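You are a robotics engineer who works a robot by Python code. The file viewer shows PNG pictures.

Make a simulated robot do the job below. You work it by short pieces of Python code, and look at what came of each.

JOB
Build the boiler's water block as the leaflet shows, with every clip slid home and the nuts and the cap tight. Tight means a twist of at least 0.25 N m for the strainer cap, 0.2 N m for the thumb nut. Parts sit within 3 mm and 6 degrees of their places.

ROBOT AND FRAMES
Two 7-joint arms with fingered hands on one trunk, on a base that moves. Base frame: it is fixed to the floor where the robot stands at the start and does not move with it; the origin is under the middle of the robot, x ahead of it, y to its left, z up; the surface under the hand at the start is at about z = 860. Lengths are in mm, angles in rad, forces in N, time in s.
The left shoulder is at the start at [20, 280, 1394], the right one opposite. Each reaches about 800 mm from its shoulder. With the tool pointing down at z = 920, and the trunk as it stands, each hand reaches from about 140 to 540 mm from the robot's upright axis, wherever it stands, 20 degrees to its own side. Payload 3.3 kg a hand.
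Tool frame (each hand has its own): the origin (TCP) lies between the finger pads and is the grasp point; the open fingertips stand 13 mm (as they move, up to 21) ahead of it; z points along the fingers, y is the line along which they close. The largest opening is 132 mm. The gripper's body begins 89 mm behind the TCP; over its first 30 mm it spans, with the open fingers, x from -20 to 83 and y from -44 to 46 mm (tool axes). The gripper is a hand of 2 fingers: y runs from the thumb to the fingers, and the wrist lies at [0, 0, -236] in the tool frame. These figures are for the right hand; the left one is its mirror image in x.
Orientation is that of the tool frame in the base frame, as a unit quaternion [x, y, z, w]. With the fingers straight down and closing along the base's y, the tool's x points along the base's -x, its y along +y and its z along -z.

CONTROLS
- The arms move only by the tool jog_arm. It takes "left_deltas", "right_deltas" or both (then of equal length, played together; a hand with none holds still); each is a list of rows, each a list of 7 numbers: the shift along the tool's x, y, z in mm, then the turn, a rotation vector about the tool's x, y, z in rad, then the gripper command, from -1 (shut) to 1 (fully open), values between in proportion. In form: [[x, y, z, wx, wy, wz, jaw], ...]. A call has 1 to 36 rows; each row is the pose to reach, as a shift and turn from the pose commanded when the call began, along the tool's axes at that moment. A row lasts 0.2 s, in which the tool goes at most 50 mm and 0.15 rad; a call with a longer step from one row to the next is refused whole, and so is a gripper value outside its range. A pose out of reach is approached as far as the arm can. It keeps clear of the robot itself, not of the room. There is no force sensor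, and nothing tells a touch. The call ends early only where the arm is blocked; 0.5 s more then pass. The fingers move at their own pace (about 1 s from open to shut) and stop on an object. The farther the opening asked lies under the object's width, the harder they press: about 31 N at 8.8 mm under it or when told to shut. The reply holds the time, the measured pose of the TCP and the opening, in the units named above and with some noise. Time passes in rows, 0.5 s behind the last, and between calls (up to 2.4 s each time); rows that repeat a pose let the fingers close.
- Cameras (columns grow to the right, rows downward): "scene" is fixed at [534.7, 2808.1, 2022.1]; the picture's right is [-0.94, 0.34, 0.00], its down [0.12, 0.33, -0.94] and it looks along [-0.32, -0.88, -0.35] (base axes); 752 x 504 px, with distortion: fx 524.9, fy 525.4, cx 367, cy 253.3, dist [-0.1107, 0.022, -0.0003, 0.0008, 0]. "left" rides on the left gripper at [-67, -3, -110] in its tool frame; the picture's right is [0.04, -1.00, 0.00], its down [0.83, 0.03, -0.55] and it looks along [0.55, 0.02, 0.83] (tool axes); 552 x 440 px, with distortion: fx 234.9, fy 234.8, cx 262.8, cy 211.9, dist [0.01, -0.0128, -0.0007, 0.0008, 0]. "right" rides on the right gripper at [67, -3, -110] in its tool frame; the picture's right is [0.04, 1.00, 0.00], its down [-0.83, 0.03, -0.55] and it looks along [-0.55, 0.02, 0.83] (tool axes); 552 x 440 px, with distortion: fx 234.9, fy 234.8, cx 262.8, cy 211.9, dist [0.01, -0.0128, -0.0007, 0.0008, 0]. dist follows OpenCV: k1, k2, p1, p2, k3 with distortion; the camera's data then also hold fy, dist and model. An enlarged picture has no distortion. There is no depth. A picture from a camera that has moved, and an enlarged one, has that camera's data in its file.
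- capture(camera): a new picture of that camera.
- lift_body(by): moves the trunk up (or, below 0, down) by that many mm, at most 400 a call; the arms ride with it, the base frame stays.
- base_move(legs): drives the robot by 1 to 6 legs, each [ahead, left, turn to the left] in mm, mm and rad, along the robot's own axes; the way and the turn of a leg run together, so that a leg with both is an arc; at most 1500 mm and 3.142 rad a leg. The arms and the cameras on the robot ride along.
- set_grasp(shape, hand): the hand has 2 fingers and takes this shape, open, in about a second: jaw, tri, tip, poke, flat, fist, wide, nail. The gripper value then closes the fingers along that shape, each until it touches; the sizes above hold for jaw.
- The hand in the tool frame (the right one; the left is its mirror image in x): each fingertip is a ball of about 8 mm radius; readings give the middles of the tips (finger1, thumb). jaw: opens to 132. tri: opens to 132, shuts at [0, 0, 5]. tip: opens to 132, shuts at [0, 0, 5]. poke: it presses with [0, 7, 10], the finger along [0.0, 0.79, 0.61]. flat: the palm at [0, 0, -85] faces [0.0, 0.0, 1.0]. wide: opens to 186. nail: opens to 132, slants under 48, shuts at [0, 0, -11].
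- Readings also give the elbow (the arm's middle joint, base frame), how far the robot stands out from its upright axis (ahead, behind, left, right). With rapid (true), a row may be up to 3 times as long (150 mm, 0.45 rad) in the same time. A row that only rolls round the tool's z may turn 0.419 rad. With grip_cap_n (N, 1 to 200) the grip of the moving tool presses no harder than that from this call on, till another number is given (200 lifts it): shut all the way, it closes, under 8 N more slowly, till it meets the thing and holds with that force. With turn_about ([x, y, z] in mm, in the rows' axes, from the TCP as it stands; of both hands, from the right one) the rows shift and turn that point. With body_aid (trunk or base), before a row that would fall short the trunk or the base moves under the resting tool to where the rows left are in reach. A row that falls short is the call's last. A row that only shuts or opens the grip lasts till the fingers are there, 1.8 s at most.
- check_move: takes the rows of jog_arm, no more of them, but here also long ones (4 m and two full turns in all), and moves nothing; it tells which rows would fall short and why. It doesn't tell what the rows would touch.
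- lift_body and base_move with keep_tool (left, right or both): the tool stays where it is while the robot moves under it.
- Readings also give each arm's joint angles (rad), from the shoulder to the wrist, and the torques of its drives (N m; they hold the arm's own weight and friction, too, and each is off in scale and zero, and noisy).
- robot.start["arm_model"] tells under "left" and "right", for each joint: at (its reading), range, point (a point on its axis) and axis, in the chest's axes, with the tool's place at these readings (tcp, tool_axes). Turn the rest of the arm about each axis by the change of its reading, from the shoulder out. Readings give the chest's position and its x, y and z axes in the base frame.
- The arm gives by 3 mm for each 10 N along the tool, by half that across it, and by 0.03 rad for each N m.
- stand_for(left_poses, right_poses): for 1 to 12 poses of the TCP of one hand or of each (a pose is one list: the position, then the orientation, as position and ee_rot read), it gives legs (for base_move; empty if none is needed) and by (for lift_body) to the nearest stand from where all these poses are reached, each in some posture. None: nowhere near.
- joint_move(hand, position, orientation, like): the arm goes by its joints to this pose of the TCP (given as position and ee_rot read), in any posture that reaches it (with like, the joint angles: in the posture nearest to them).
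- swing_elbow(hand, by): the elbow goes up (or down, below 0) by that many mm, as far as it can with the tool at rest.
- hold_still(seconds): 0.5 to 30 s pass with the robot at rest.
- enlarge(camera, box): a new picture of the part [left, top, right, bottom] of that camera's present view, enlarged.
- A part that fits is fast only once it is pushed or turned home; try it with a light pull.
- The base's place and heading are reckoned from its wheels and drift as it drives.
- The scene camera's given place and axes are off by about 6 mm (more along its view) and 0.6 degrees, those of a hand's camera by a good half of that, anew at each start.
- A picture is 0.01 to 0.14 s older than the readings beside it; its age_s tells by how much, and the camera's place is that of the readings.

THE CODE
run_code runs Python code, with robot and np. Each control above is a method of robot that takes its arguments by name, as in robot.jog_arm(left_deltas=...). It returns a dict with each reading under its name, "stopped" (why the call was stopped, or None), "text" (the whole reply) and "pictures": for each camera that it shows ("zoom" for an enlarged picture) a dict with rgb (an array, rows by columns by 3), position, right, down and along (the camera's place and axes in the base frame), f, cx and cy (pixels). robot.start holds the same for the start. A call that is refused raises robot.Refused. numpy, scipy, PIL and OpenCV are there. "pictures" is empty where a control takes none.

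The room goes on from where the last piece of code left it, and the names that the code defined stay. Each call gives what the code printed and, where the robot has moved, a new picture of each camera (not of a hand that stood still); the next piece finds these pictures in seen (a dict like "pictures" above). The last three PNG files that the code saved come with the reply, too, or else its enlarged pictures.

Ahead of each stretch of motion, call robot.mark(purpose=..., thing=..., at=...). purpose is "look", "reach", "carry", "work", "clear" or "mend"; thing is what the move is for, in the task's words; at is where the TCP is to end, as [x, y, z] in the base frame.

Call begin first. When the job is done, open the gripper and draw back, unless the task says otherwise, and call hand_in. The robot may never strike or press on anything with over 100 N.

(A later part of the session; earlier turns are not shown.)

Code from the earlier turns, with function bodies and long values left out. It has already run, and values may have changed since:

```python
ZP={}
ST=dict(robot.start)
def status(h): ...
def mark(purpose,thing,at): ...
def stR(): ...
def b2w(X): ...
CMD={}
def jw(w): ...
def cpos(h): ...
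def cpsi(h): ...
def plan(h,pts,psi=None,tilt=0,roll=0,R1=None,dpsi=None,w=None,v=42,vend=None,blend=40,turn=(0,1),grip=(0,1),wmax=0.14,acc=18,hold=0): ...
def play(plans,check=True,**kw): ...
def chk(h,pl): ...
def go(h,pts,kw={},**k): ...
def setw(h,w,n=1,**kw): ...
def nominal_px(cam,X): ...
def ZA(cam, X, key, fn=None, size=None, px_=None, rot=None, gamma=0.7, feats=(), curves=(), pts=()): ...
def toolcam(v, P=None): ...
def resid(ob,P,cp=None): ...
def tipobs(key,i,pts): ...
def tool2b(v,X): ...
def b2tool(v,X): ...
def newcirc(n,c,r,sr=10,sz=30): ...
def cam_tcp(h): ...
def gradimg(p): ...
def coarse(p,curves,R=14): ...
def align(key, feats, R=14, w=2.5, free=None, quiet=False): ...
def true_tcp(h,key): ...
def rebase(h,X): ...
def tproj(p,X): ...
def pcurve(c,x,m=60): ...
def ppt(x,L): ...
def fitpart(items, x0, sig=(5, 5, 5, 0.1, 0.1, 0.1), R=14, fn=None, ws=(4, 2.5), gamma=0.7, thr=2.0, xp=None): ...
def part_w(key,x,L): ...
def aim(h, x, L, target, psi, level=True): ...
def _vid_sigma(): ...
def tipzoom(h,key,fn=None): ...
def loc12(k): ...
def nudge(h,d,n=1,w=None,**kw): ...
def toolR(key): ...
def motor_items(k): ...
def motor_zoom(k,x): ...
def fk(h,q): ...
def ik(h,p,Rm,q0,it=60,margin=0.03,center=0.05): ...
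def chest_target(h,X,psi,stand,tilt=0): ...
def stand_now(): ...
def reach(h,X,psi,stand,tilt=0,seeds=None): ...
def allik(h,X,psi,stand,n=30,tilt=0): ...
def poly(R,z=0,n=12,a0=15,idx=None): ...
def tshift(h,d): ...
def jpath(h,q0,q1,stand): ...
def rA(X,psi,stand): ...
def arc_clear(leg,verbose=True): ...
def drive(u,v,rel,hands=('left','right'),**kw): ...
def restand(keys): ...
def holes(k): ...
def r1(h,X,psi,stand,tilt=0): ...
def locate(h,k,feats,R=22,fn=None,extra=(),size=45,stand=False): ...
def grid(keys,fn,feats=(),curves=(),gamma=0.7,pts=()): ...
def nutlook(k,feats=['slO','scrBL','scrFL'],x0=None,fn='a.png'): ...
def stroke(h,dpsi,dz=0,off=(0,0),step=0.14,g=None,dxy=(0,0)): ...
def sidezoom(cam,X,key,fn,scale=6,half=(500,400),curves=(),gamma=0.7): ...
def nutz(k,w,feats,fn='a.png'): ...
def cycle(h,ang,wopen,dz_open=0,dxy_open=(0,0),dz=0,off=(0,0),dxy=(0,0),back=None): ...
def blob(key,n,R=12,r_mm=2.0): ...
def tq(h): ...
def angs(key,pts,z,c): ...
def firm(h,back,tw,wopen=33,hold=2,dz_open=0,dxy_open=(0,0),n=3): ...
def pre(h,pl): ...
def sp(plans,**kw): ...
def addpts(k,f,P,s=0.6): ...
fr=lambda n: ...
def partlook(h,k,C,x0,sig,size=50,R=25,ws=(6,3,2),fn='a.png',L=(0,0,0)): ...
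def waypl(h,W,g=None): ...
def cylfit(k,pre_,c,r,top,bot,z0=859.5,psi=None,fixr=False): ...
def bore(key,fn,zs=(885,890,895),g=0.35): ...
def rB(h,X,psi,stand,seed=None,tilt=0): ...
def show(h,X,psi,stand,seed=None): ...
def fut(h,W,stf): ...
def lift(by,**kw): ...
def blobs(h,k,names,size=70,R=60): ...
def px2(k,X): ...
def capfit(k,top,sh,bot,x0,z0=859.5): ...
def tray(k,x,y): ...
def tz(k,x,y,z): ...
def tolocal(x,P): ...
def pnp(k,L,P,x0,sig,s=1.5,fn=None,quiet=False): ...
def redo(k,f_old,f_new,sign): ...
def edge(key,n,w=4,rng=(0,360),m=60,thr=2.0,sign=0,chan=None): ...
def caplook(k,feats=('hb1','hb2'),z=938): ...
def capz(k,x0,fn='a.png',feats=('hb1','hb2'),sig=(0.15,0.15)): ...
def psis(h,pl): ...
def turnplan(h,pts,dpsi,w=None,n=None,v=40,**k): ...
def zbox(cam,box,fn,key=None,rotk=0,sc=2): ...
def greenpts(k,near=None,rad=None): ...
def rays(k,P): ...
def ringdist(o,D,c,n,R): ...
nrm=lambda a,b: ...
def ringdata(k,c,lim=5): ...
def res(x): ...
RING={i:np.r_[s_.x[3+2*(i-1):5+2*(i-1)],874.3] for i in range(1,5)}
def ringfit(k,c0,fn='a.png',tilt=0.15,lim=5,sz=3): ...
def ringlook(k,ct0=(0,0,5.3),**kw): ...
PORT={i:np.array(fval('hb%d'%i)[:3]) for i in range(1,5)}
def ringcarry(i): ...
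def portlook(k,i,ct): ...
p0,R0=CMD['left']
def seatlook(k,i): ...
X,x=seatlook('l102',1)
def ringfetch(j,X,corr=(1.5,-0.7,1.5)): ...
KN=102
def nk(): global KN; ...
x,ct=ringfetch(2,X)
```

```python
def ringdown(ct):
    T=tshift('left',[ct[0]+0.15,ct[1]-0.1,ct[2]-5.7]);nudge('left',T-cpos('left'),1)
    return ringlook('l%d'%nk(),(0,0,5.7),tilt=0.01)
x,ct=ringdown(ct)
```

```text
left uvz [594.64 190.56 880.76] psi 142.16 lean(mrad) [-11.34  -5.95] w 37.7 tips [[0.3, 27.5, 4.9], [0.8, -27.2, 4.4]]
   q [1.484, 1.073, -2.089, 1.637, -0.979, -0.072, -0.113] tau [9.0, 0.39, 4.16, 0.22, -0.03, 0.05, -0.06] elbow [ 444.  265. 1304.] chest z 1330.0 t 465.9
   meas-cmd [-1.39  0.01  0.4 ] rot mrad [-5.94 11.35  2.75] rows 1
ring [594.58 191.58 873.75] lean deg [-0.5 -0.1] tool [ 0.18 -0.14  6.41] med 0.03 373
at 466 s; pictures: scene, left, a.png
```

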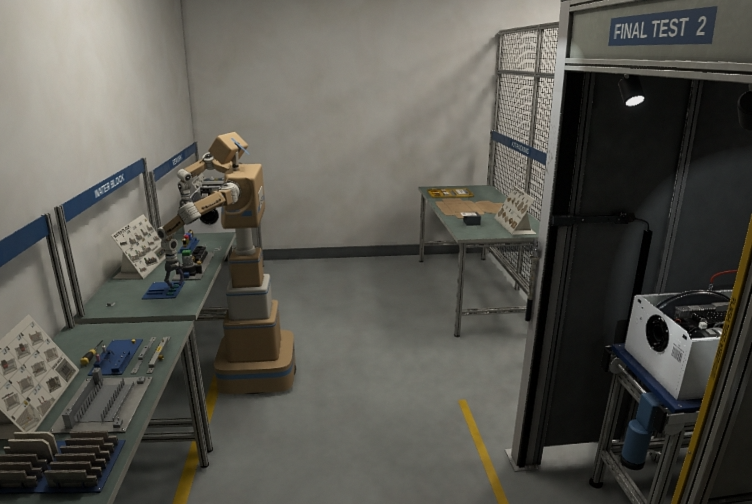

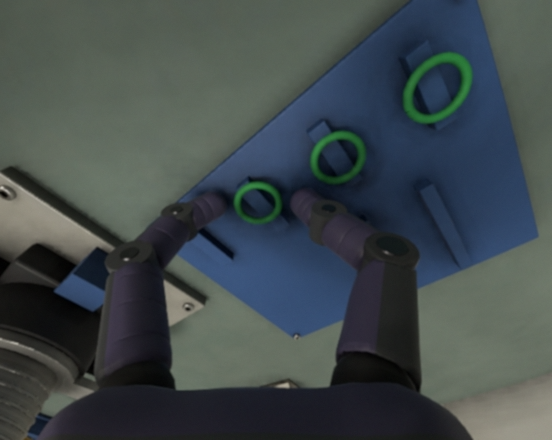

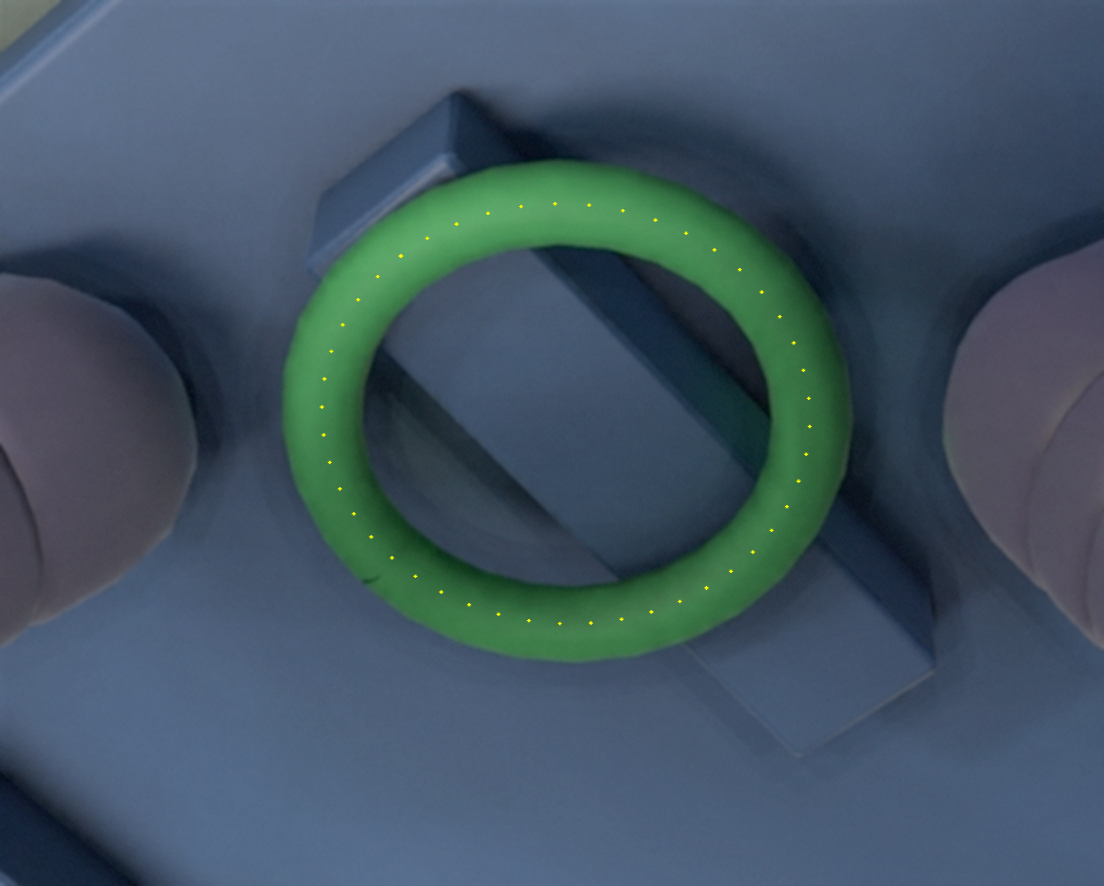

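```python
def ringgrab(j,ct,i,corr=(-1.5,0.5,-1.5)):
    Xt=RING[j]-stR()[0]@CMD['left'][1].apply(ct);rebase('left',Xt)
    T=tshift('left',[0,0,np.clip(ct[2]-5.8,0,0.7)]);R0=CMD['left'][1]
    sp({'left':[(b2w(T),R0,-1)]},grip_cap_n=5)
    x,ct=ringlook('l%d'%nk(),fn='b.png')
    if abs(x[3:5]).max()>0.12 or ST['left_width']<15: raise Exception('bad pinch')
    mark('carry','O-ring into port %d'%i,[564,PORT[i][1],939])
    c0=cpos('left');P=np.r_[PORT[i][:2],943.5]+corr
    pl=plan('left',[c0+[0,0,22],[640,c0[1]-25,935],[672,40,962],[668,-60,962],[600,P[1]+12,958],[P[0],P[1],953],P],psi=90,v=36,blend=30,turn=(0.1,0.8))
    sp({'left':pl},grip_cap_n=5);return portlook('l%d'%nk(),i,ct)
X,x,ct=ringgrab(2,ct,2)
```

```text
left uvz [594.84 190.62 880.36] psi 142.16 lean(mrad) [-9.38 -6.33] w 23.5 tips [[-0.8, 20.3, 4.9], [0.3, -20.2, 3.9]]
   q [1.482, 1.073, -2.089, 1.635, -0.977, -0.073, -0.115] tau [9.43, 1.12, 4.04, 0.92, -0.16, 0.06, -0.01] elbow [ 444.  265. 1304.] chest z 1330.0 t 467.2
   meas-cmd [1.41 0.3  0.26] rot mrad [-6.32  9.38  2.75] rows 1
ring [594.99 191.92 873.88] lean deg [-1.   0.3] tool [ 0.19 -0.49  5.79] med 0.05 377
left uvz [ 568.31 -180.3   942.67] psi 90.22 lean(mrad) [-10.41  -7.19] w 22.9 tips [[0.4, 19.8, 5.8], [0.3, -20.2, 3.9]]
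   q [1.573, 0.056, -1.92, 1.813, -1.223, -0.08, 0.175] tau [11.93, 0.16, 4.74, 0.64, -0.02, -0.12, 0.0] elbow [ 581.    9. 1321.] chest z 1329.3 t 471.4
   meas-cmd [ 5.87 -0.81  0.67] rot mrad [-7.17 10.42  3.76] rows 16
obs 4 median rms 0.99 worst [('l106_scrFR', 'scrFR', 1.1), ('l106_scrBR', 'scrBR', 1.0), ('l106_hb3', 'hb3', 0.6), ('l106_hb2', 'hb2', 0.6)]
v132 [-0.16  0.15  2.1 ] mrad [ 1.95 -0.57  1.29] +- [0.07 0.09 0.21 1.13 1.25 0.69]
left true tcp [ 567.72 -179.52  943.04]  -cmd [ 5.28 -0.03  1.04]  reading-true [ 0.59 -0.78 -0.37] rot-cmd mrad [-2.98  8.37  7.86]
ring [ 567.81 -179.76  937.05] lean deg [-1.4  1.6] tool [ 0.22 -0.14  5.99] med 0.06 380
off [ 3.87  0.24 26.98]
at 471 s; pictures: scene, left, b.png, a.png
```

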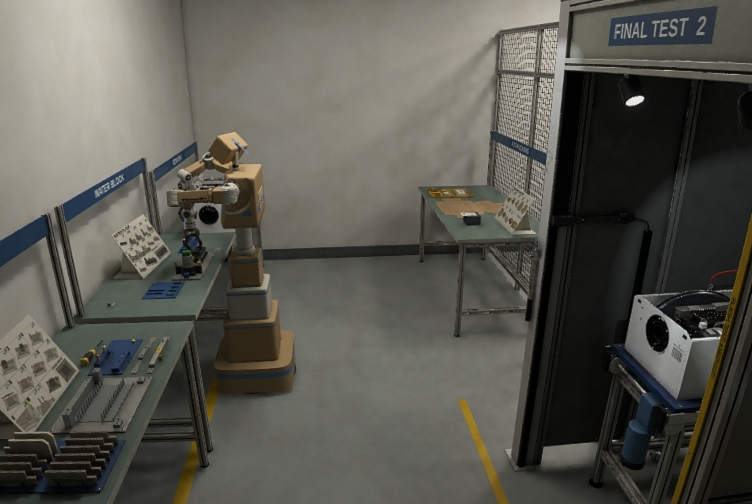

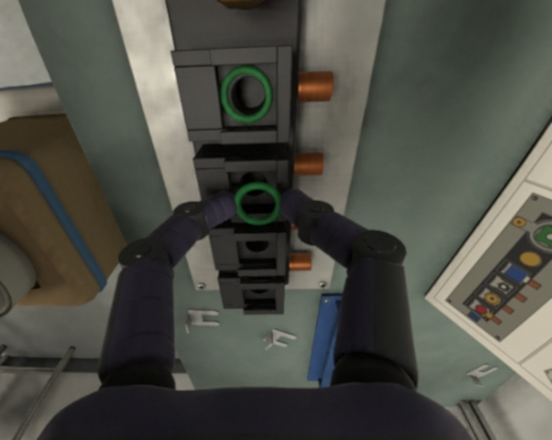

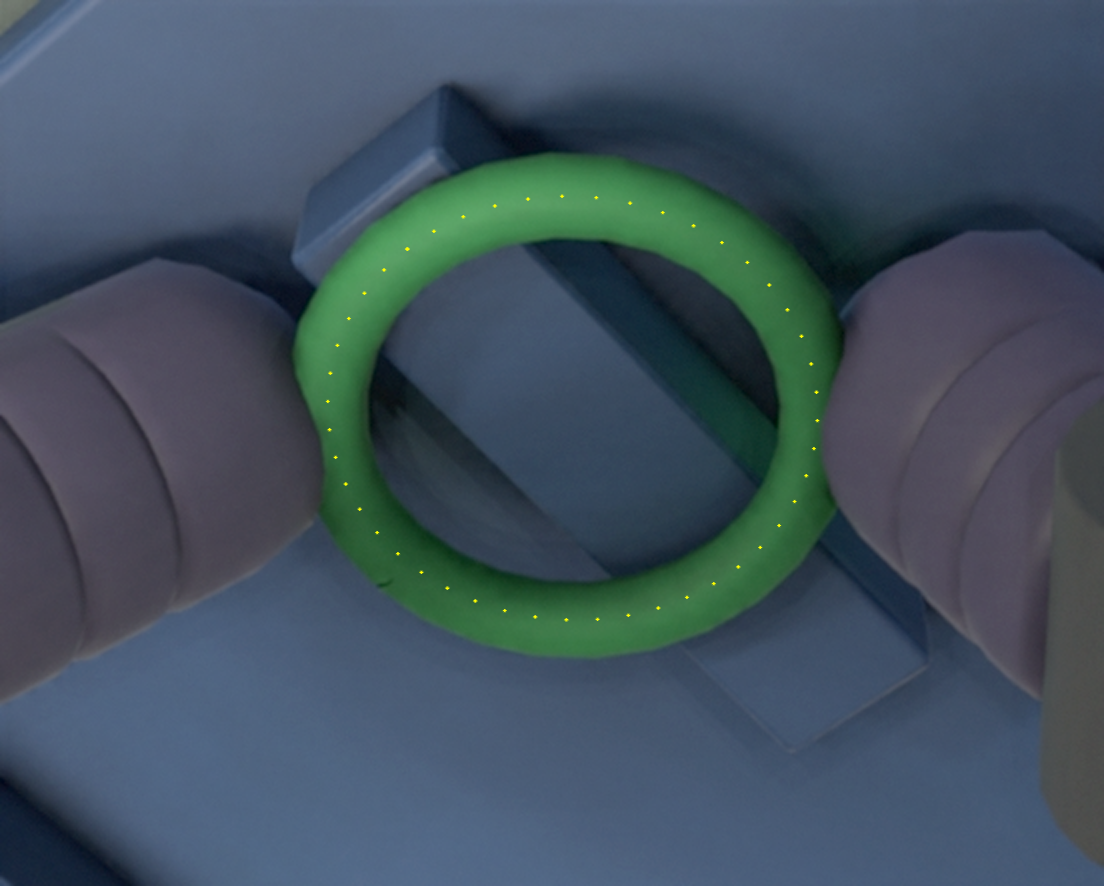

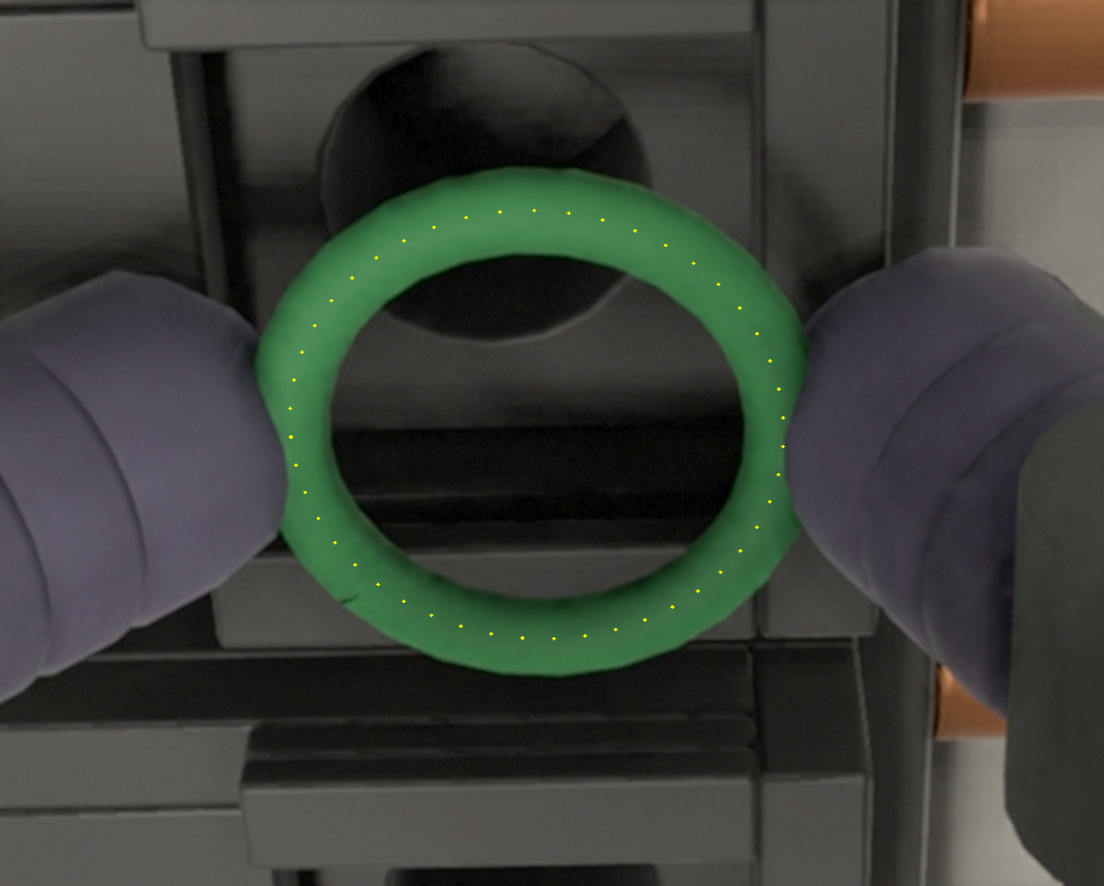

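```python
def ringcenter(i,X,x,ct,z=939.6,g=1.0):
    rebase('left',X);d=np.r_[(PORT[i][:2]-x[:2])*g,z-X[2]];nudge('left',d,2 if np.linalg.norm(d)>3 else 1)
    return portlook('l%d'%nk(),i,ct)
X,x,ct=ringcenter(2,X,x,ct)
```

```text
left uvz [ 564.19 -180.43  939.17] psi 90.38 lean(mrad) [-9.2 -5.6] w 22.2 tips [[0.3, 18.7, 6.3], [0.0, -19.9, 4.6]]
   q [1.562, 0.054, -1.925, 1.826, -1.222, -0.098, 0.187] tau [11.21, -1.23, 4.91, 1.12, 0.04, 0.36, 0.02] elbow [ 581.   11. 1317.] chest z 1329.4 t 472.3
   meas-cmd [ 0.34 -0.67 -0.43] rot mrad [-5.57  9.21  6.56] rows 2
obs 4 median rms 1.18 worst [('l107_scrFR', 'scrFR', 1.2), ('l107_scrBR', 'scrBR', 1.1), ('l107_hb3', 'hb3', 0.6), ('l107_hb2', 'hb2', 0.5)]
v133 [-0.12  0.84  2.72] mrad [ 2.53 -0.74  2.65] +- [0.07 0.1  0.21 1.15 1.28 0.67]
left true tcp [ 563.53 -178.6   938.76]  -cmd [-0.32  1.16 -0.84]  reading-true [ 0.66 -1.83  0.41] rot-cmd mrad [-3.83  7.55  8.51]
ring [ 564.04 -178.29  933.54] lean deg [-0.7 -0.1] tool [-0.32 -0.55  5.21] med 0.05 381
off [ 0.1   1.7  23.47]
at 472 s; pictures: scene, left, a.png
```

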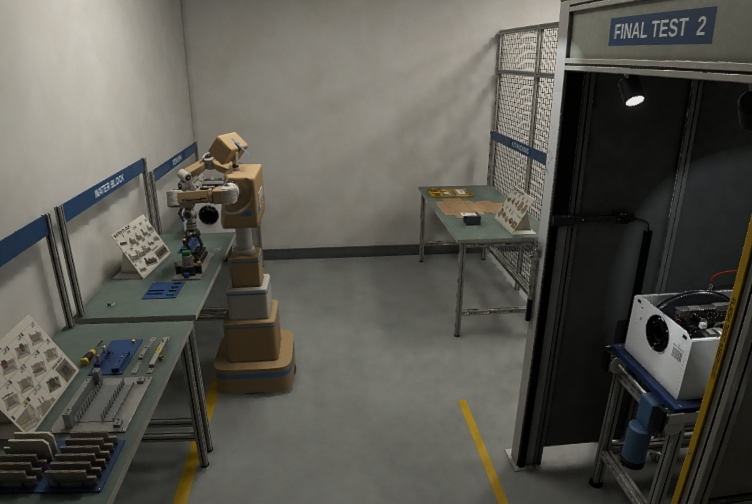

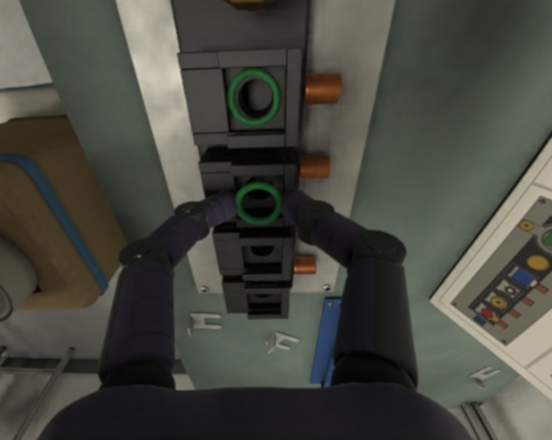

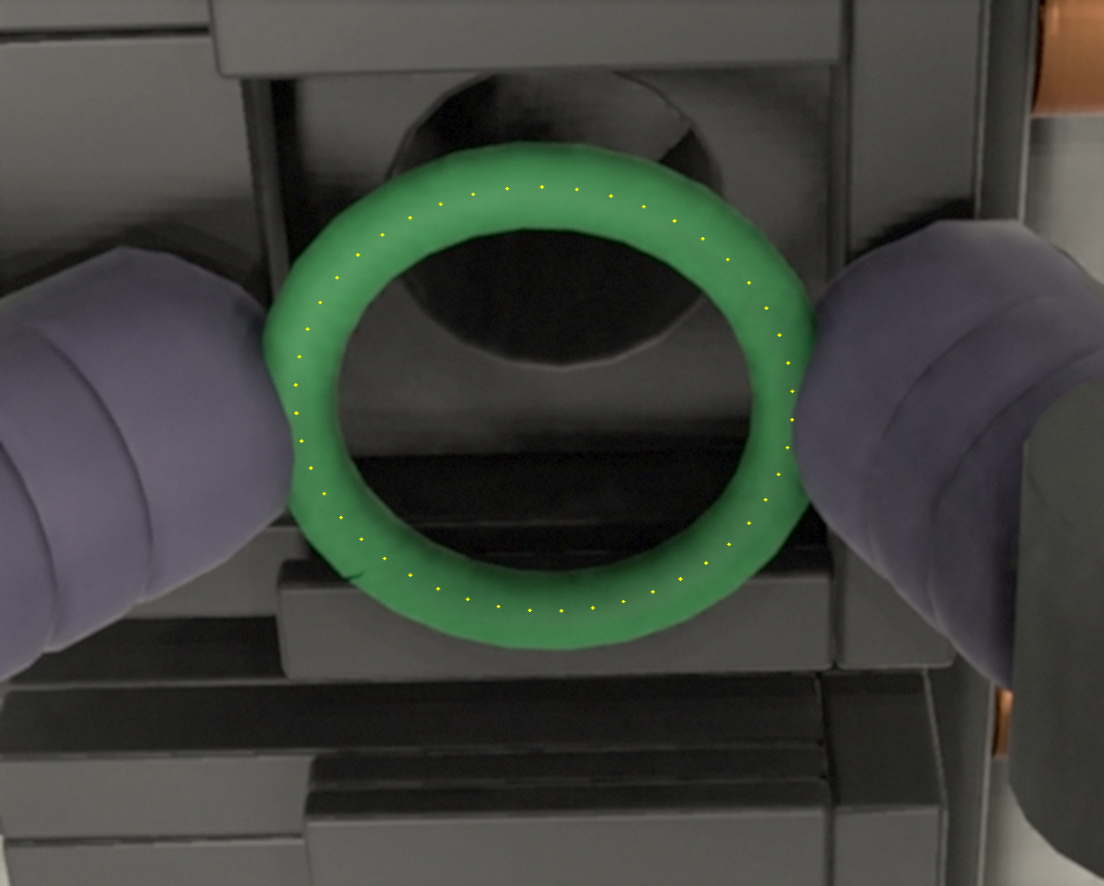

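```python
r=nudge('left',[0.2,-1.1,0.9],1)
X,x,ct=portlook('l%d'%nk(),2,ct)
```

```text
left uvz [ 562.42 -181.14  939.27] psi 90.38 lean(mrad) [-9.2 -5.6] w 22.2 tips [[0.3, 18.7, 6.3], [0.2, -21.2, 4.5]]
   q [1.562, 0.051, -1.923, 1.826, -1.223, -0.098, 0.192] tau [11.38, -1.2, 5.23, 1.25, 0.21, 0.47, -0.02] elbow [ 582.    8. 1319.] chest z 1329.3 t 472.8
   meas-cmd [-1.63 -0.28 -1.23] rot mrad [-5.57  9.21  6.56] rows 1
obs 4 median rms 1.15 worst [('l108_scrFR', 'scrFR', 1.2), ('l108_scrBR', 'scrBR', 1.1), ('l108_hb3', 'hb3', 0.6), ('l108_hb2', 'hb2', 0.4)]
v134 [0.69 0.62 0.56] mrad [ 3.19 -1.22  1.49] +- [0.07 0.1  0.2  1.12 1.26 0.67]
left true tcp [ 563.04 -179.56  939.37]  -cmd [-1.01  1.3  -1.13]  reading-true [-0.62 -1.58 -0.1 ] rot-cmd mrad [-2.64  7.86  8.81]
ring [ 563.89 -179.41  933.84] lean deg [-0.3  0.6] tool [-0.15 -0.89  5.52] med 0.06 378
off [-0.05  0.58 23.76]
at 473 s; pictures: scene, a.png
```

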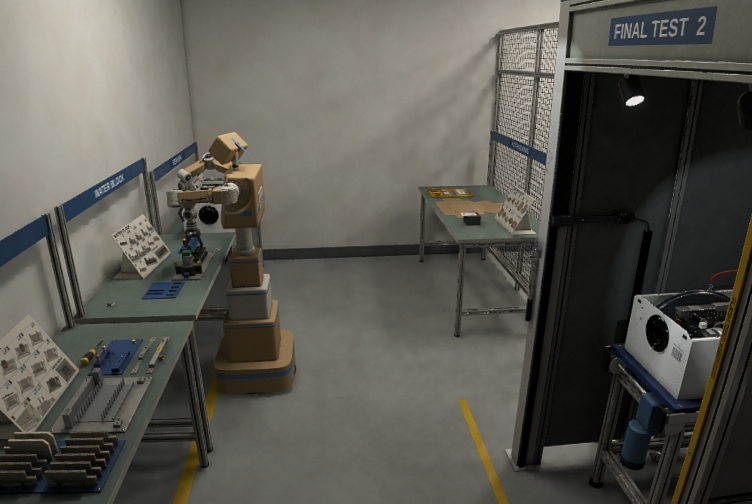

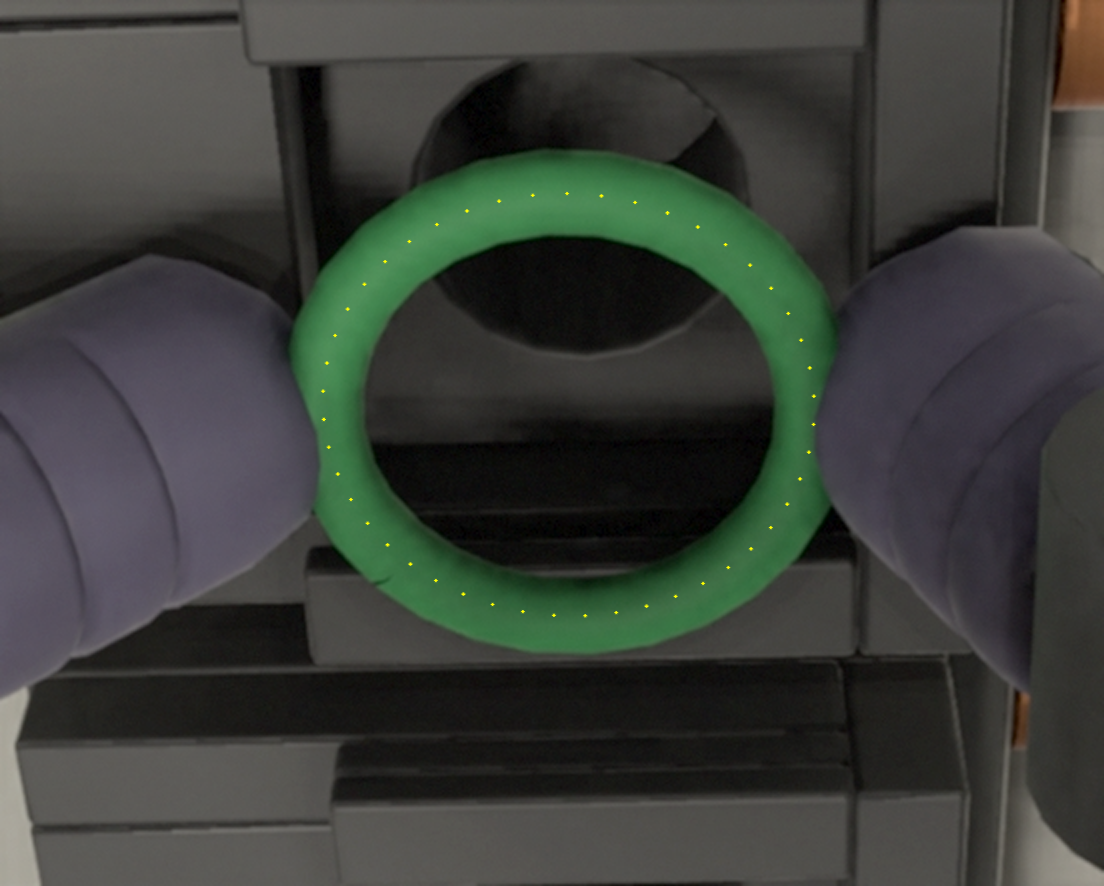

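```python
mark('clear','O-ring in port 2',[564,-180,960])
R0=CMD['left'][1];p1=b2w(cpos('left')+[-0.3,0.2,1.2])
r=sp({'left':[(p1,R0,-1)]},grip_cap_n=5)
X,x,ct=portlook('l%d'%nk(),2,ct)
if np.abs(x[:2]-PORT[2][:2]).max()<0.9:
    r=sp({'left':[(p1,R0,jw(37))]},grip_cap_n=5)
    X,x=seatlook('l%d'%nk(),2)
```

```text
left uvz [ 562.65 -180.87  940.87] psi 90.22 lean(mrad) [-10.41  -7.19] w 22.1 tips [[0.3, 18.7, 6.3], [0.2, -21.2, 4.5]]
   q [1.564, 0.051, -1.92, 1.833, -1.225, -0.094, 0.195] tau [12.08, 0.43, 5.13, 0.86, -0.11, 0.01, -0.02] elbow [ 581.   12. 1317.] chest z 1329.3 t 473.5
   meas-cmd [-1.1  -0.21 -0.83] rot mrad [-7.17 10.42  3.76] rows 1
obs 4 median rms 1.01 worst [('l109_scrFR', 'scrFR', 1.4), ('l109_scrBR', 'scrBR', 0.8), ('l109_hb3', 'hb3', 0.6), ('l109_hb2', 'hb2', 0.5)]
v135 [-0.37 -0.87  0.9 ] mrad [ 3.5  -1.79  1.68] +- [0.07 0.1  0.2  1.13 1.29 0.68]
left true tcp [ 562.11 -180.04  940.6 ]  -cmd [-1.64  0.62 -1.1 ]  reading-true [ 0.54 -0.83  0.27] rot-cmd mrad [-3.29  9.74  7.65]
ring [ 563.02 -180.21  934.54] lean deg [-0.2  1.6] tool [ 0.16 -0.96  6.05] med 0.07 376
off [-0.92 -0.22 24.47]
at 473 s; pictures: scene, a.png
```

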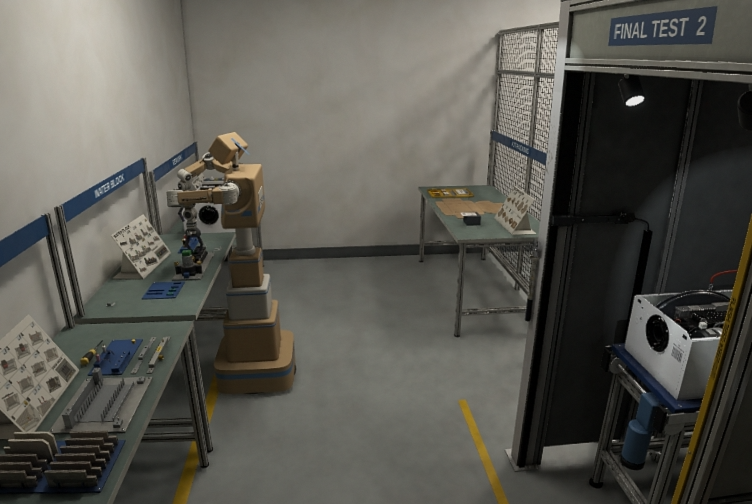

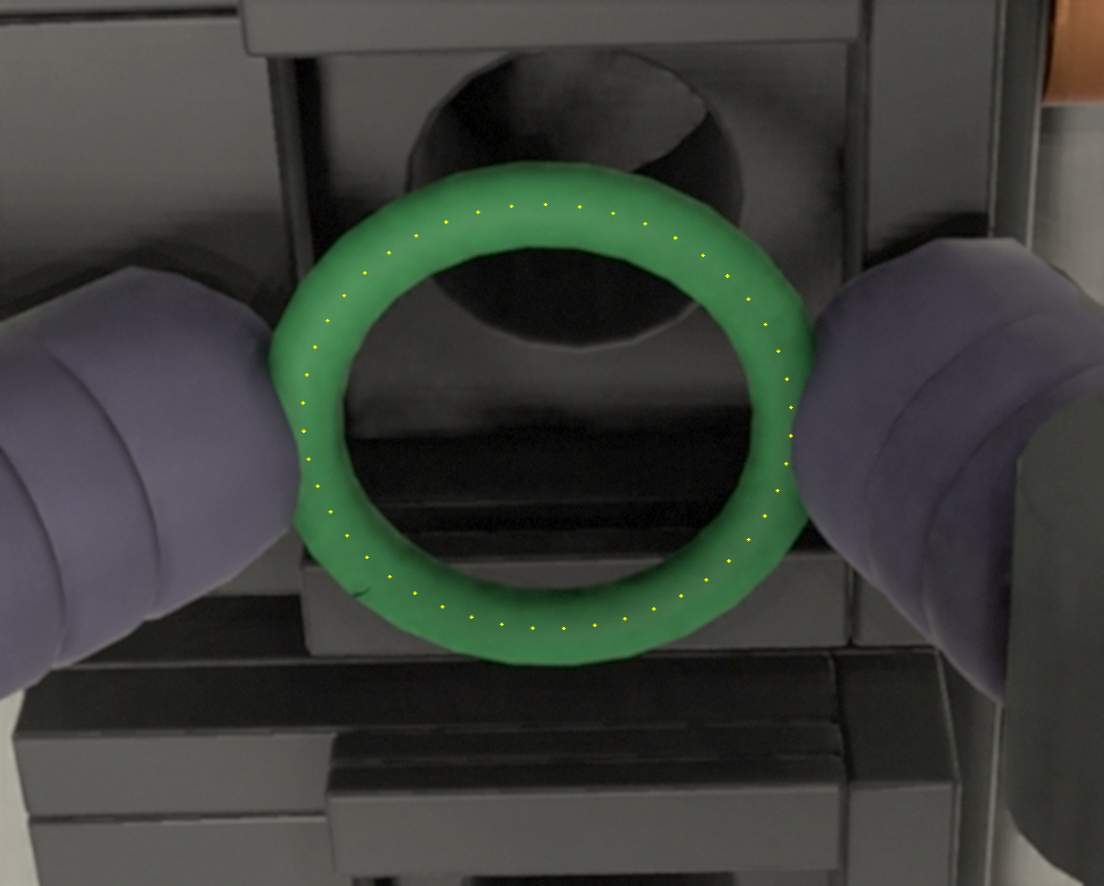

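```python
p1=b2w(cpos('left')+[1.1,0.1,0])
r=sp({'left':[(p1,R0,-1),(p1,R0,-1),(p1,R0,jw(37))]},grip_cap_n=5)
X,x=seatlook('l%d'%nk(),2)
```

```text
left uvz [ 563.48 -181.57  939.97] psi 90.38 lean(mrad) [-9.2 -5.6] w 35.9 tips [[0.0, 26.6, 6.1], [0.2, -27.8, 4.7]]
   q [1.564, 0.051, -1.922, 1.826, -1.225, -0.093, 0.19] tau [11.67, -0.27, 4.98, 0.78, -0.04, -0.02, -0.01] elbow [ 578.    7. 1313.] chest z 1329.3 t 474.7
   meas-cmd [-1.37 -1.01 -1.73] rot mrad [-5.57  9.21  6.56] rows 3
obs 3 median rms 0.58 worst [('l110_hb3', 'hb3', 0.7), ('l110_scrFR', 'scrFR', 0.6), ('l110_scrBR', 'scrBR', 0.3)]
v136 [-0.   -1.33  0.05] mrad [ 2.17 -1.25  1.1 ] +- [0.11 0.25 0.31 1.09 1.2  0.9 ]
left true tcp [ 562.74 -180.45  940.68]  -cmd [-2.11  0.1  -1.02]  reading-true [ 0.74 -1.11 -0.71] rot-cmd mrad [-2.44  8.75  7.61]
ring [ 564.75 -179.41  912.48] lean deg [0. 1.] tool [-1.07 -2.25 28.18] med 0.06 303
off [0.81 0.59 2.41]
at 475 s; pictures: scene, left, a.png
```

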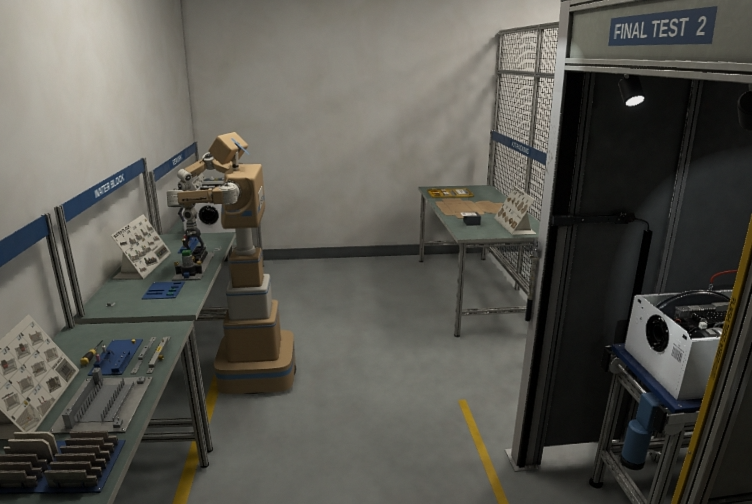

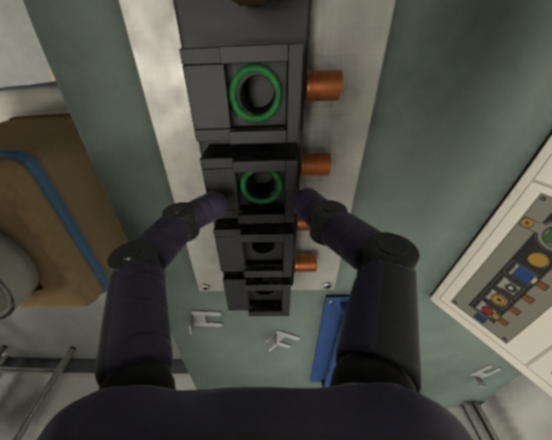

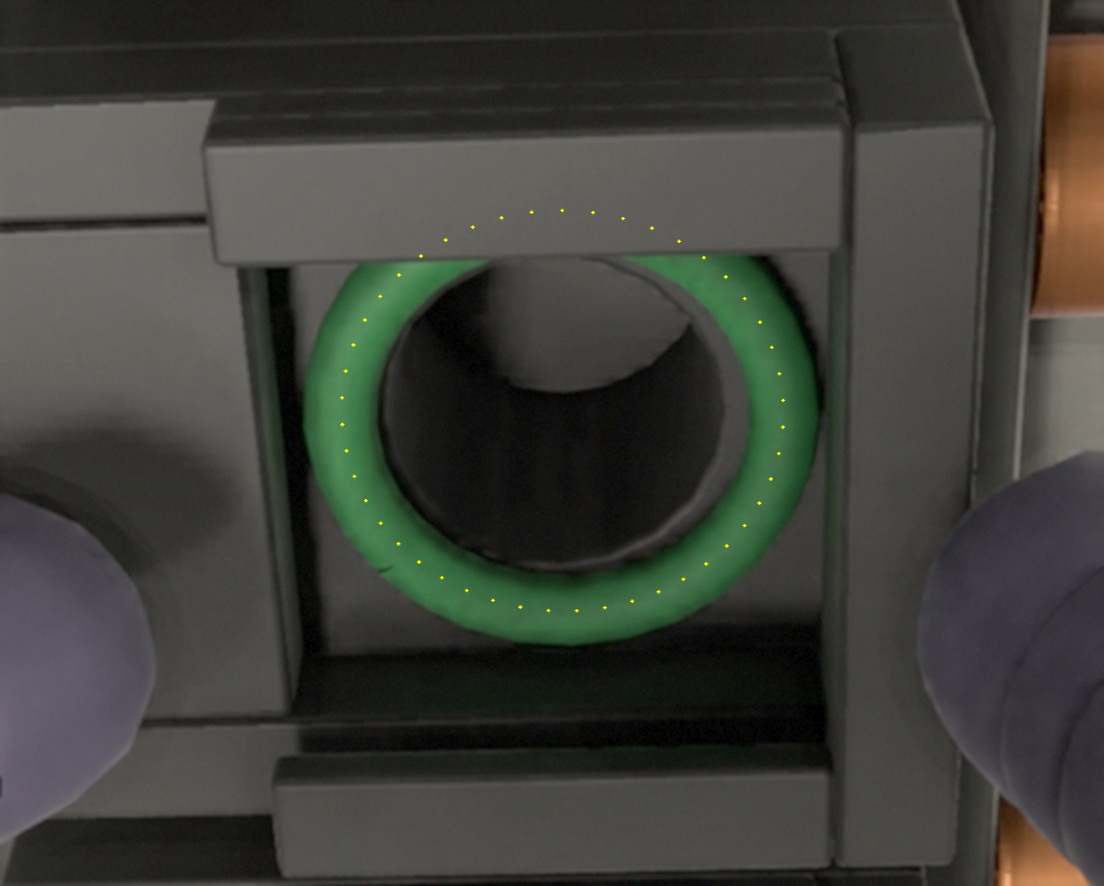

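```python
import inspect
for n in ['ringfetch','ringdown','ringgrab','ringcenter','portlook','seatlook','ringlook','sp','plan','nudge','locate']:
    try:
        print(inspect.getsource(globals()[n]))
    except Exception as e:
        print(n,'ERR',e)
print(X, RING, PORT)
print(status('left'))
```

```text
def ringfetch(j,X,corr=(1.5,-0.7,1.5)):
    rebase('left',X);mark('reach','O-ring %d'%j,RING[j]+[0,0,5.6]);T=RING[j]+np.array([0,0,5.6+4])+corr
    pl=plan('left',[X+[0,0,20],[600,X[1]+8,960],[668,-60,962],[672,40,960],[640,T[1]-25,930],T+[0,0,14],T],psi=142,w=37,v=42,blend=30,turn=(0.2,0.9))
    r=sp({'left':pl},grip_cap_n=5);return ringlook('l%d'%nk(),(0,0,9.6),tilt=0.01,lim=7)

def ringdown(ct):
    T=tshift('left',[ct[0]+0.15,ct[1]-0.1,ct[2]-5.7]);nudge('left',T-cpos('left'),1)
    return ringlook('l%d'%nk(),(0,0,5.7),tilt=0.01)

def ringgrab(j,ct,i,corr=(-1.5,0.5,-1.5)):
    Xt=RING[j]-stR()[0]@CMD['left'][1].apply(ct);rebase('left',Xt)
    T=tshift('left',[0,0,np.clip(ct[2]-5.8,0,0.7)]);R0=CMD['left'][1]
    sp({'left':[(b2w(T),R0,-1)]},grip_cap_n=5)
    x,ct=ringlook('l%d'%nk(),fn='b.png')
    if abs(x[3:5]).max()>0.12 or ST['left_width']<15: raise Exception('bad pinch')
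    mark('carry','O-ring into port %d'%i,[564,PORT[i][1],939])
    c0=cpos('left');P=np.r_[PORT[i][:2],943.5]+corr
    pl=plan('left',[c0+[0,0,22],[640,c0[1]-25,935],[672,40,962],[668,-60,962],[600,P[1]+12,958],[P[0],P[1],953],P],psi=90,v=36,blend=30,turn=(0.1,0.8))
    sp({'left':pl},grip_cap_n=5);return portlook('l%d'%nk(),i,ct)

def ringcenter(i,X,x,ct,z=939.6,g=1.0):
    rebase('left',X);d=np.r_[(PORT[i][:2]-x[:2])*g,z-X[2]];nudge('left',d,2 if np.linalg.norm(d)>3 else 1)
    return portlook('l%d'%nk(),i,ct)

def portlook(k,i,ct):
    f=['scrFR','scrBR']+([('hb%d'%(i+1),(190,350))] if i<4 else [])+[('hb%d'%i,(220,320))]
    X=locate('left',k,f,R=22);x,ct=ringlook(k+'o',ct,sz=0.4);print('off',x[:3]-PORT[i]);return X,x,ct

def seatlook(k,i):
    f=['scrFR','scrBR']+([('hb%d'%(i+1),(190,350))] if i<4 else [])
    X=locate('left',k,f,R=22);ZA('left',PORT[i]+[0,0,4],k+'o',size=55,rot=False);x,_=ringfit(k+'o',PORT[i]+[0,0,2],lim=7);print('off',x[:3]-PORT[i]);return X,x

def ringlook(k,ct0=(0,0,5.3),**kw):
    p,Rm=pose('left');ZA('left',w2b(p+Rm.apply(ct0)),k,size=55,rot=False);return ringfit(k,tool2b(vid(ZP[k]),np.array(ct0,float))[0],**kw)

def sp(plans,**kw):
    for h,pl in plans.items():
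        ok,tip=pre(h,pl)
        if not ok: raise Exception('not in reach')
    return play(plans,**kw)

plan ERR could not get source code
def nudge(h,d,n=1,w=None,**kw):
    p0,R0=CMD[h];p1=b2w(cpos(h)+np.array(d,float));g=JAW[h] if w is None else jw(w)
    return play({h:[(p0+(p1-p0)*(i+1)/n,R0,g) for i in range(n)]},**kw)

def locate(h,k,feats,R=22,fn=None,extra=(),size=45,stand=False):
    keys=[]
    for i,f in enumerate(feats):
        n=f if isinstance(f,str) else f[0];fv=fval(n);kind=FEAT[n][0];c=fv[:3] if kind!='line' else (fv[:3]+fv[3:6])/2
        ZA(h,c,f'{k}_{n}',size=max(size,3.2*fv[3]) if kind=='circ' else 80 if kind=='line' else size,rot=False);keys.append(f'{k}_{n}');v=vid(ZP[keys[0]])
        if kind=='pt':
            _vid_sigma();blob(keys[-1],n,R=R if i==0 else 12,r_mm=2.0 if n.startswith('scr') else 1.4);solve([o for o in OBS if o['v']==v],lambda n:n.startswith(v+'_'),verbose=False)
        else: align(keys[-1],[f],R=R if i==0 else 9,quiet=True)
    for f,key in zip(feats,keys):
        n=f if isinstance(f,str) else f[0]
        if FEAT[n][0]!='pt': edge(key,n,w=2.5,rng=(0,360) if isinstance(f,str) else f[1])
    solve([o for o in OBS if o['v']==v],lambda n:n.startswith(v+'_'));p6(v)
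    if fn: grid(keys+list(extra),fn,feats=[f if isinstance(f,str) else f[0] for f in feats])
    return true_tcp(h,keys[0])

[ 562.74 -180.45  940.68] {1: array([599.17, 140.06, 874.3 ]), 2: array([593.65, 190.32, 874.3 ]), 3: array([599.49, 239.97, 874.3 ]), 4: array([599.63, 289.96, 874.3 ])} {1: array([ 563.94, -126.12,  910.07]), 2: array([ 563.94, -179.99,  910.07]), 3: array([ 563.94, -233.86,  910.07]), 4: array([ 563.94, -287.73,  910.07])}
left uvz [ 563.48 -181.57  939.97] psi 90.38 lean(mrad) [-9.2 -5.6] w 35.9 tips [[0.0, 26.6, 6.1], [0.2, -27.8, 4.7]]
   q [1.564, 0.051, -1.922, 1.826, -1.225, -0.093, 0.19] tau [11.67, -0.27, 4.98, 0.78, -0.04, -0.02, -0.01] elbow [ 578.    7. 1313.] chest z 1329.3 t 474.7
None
at 475 s; pictures: none, as the robot has not moved
```

```python
x,ct=ringfetch(3,X,corr=(4.0,-0.7,1.5));print(x,ct);status('left')
```

```text
left uvz [601.09 237.63 885.11] psi 142.05 lean(mrad) [-14.5   -1.25] w 35.5 tips [[0.0, 26.6, 6.1], [0.2, -27.3, 5.4]]
   q [1.513, 1.105, -2.124, 1.487, -0.97, 0.026, -0.271] tau [9.17, 0.03, 4.43, -0.2, -0.14, 0.04, 0.01] elbow [ 439.  268. 1305.] chest z 1329.2 t 478.8
   meas-cmd [-2.4  -1.64 -0.29] rot mrad [-1.24 14.5   0.97] rows 15
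ring [599.51 240.61 874.58] lean deg [-0.3 -0.1] tool [-1.54 -1.1   8.93] med 0.04 381
[599.51 240.61 874.58  -0.    -0.     1.89] [-1.54 -1.1   8.93]
left uvz [601.09 237.63 885.11] psi 142.05 lean(mrad) [-14.5   -1.25] w 35.5 tips [[0.0, 26.6, 6.1], [0.2, -27.3, 5.4]]
   q [1.513, 1.105, -2.124, 1.487, -0.97, 0.026, -0.271] tau [9.17, 0.03, 4.43, -0.2, -0.14, 0.04, 0.01] elbow [ 439.  268. 1305.] chest z 1329.2 t 478.8
at 479 s; pictures: scene, left, a.png
```

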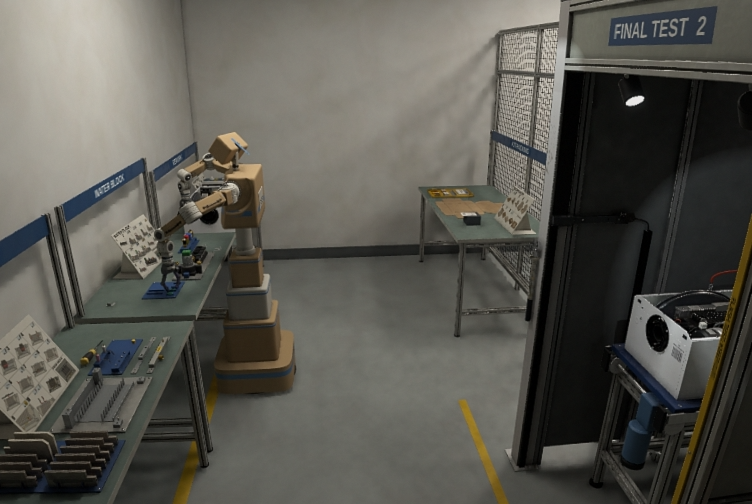

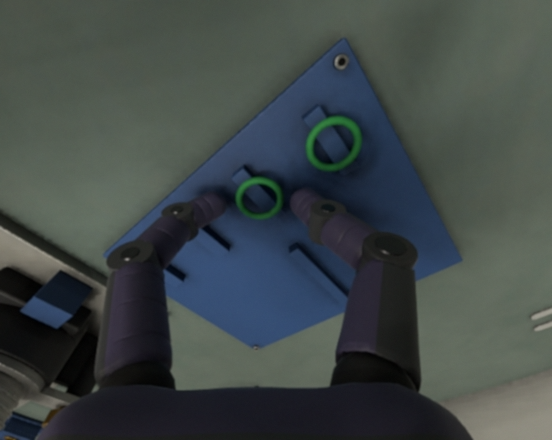

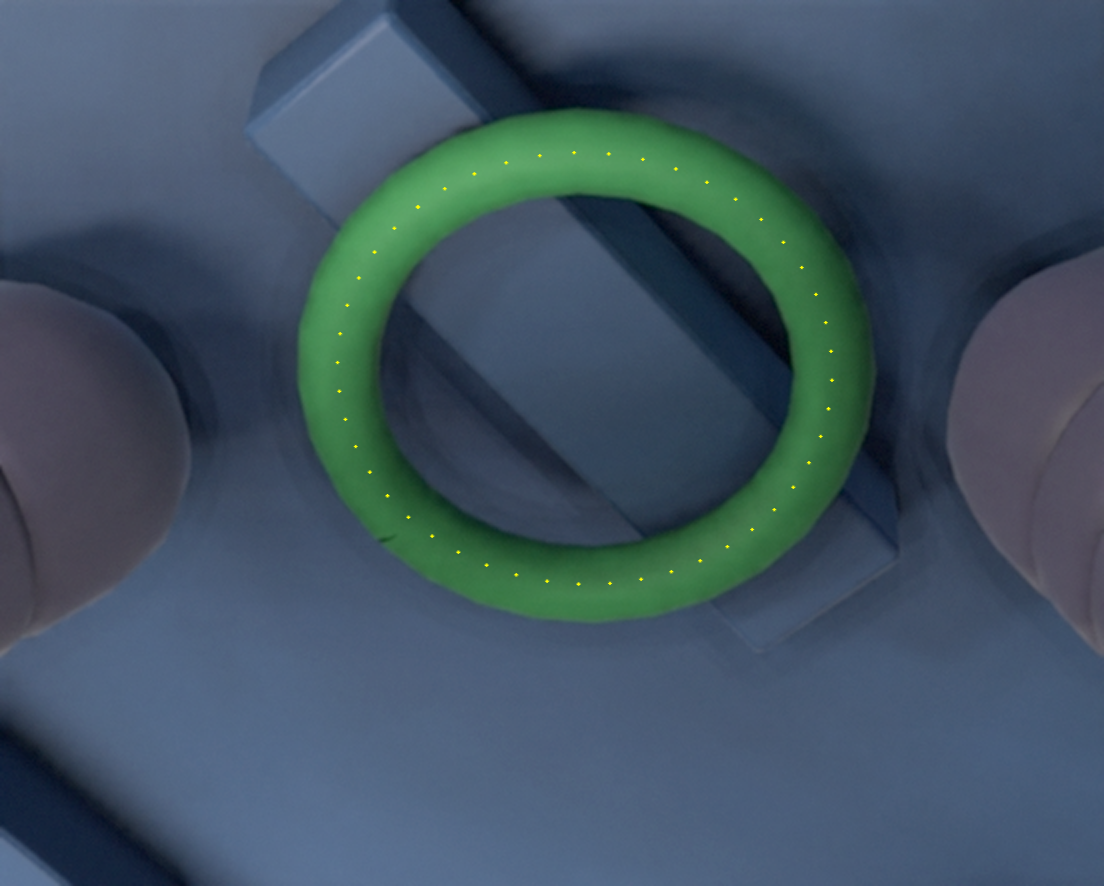

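```python
ZA('left',RING[3]+[0,0,0],'t3',size=36,rot=False);ZA('left',RING[4],'t4',size=36,rot=False)
print([k for k in ZP if k.startswith('l9') or k.startswith('l10')])
grid(['t3','t4'],'a.png')
```

```text
['l9a', 'l9b', 'l9c', 'l9d', 'l9t0', 'l9t1', 'l10a', 'l94_trayscr', 'l94k3', 'l94o1', 'l94o2', 'l94o3', 'l94o4', 'l94ts', 'l95_trayscr', 'l95_scrBL', 'l95o', 'l95_scrFL', 'l95_trayscr2', 'l95o1', 'l95o2', 'l95o3', 'l95o4', 'l96o', 'l97o', 'l98_hb2', 'l98_hb3', 'l98o', 'l98_scrFR', 'l98_scrBR', 'l98_hb1', 'l98p', 'l98q', 'l99_scrFR', 'l99_scrBR', 'l99_hb2', 'l99_hb1', 'l99o', 'l100_scrFR', 'l100_scrBR', 'l100_hb2', 'l100_hb1', 'l100o', 'l101_scrFR', 'l101_scrBR', 'l101_hb2', 'l101_hb1', 'l101o', 'l102_scrFR', 'l102_scrBR', 'l102_hb2', 'l102o', 'l103', 'l104', 'l105', 'l106_scrFR', 'l106_scrBR', 'l106_hb3', 'l106_hb2', 'l106o', 'l107_scrFR', 'l107_scrBR', 'l107_hb3', 'l107_hb2', 'l107o', 'l108_scrFR', 'l108_scrBR', 'l108_hb3', 'l108_hb2', 'l108o', 'l109_scrFR', 'l109_scrBR', 'l109_hb3', 'l109_hb2', 'l109o']
at 479 s; pictures: a.png
```

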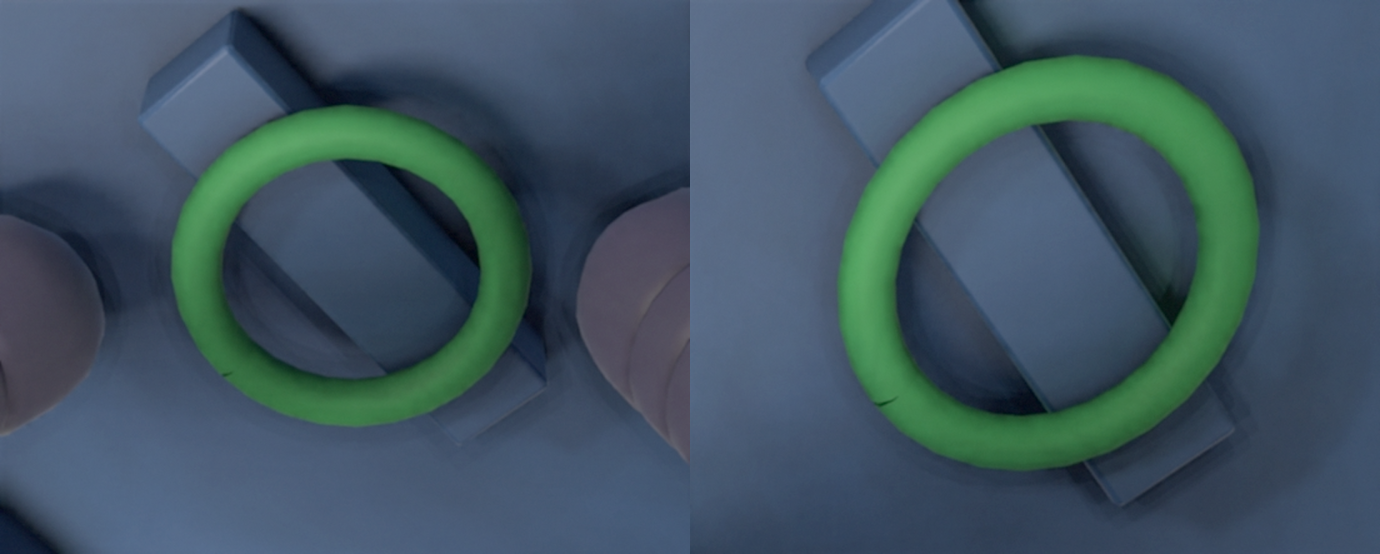

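```python
x,ct=ringdown(ct);print(ct);tq('left')
```

```text
left uvz [600.83 238.18 880.41] psi 142.00 lean(mrad) [-12.55  -1.63] w 35.5 tips [[0.0, 26.6, 6.1], [0.2, -27.3, 5.4]]
   q [1.504, 1.103, -2.126, 1.477, -0.962, 0.03, -0.278] tau [9.3, 0.38, 4.29, -0.28, -0.03, -0.02, -0.07] elbow [ 436.  268. 1303.] chest z 1329.1 t 479.3
   meas-cmd [-2.3  -2.89 -1.75] rot mrad [-1.63 12.55  0.07] rows 1
ring [600.33 241.13 874.28] lean deg [-0.2  0.1] tool [-0.52 -0.51  6.56] med 0.04 379
[-0.52 -0.51  6.56]
at 479 s; pictures: scene, a.png
```

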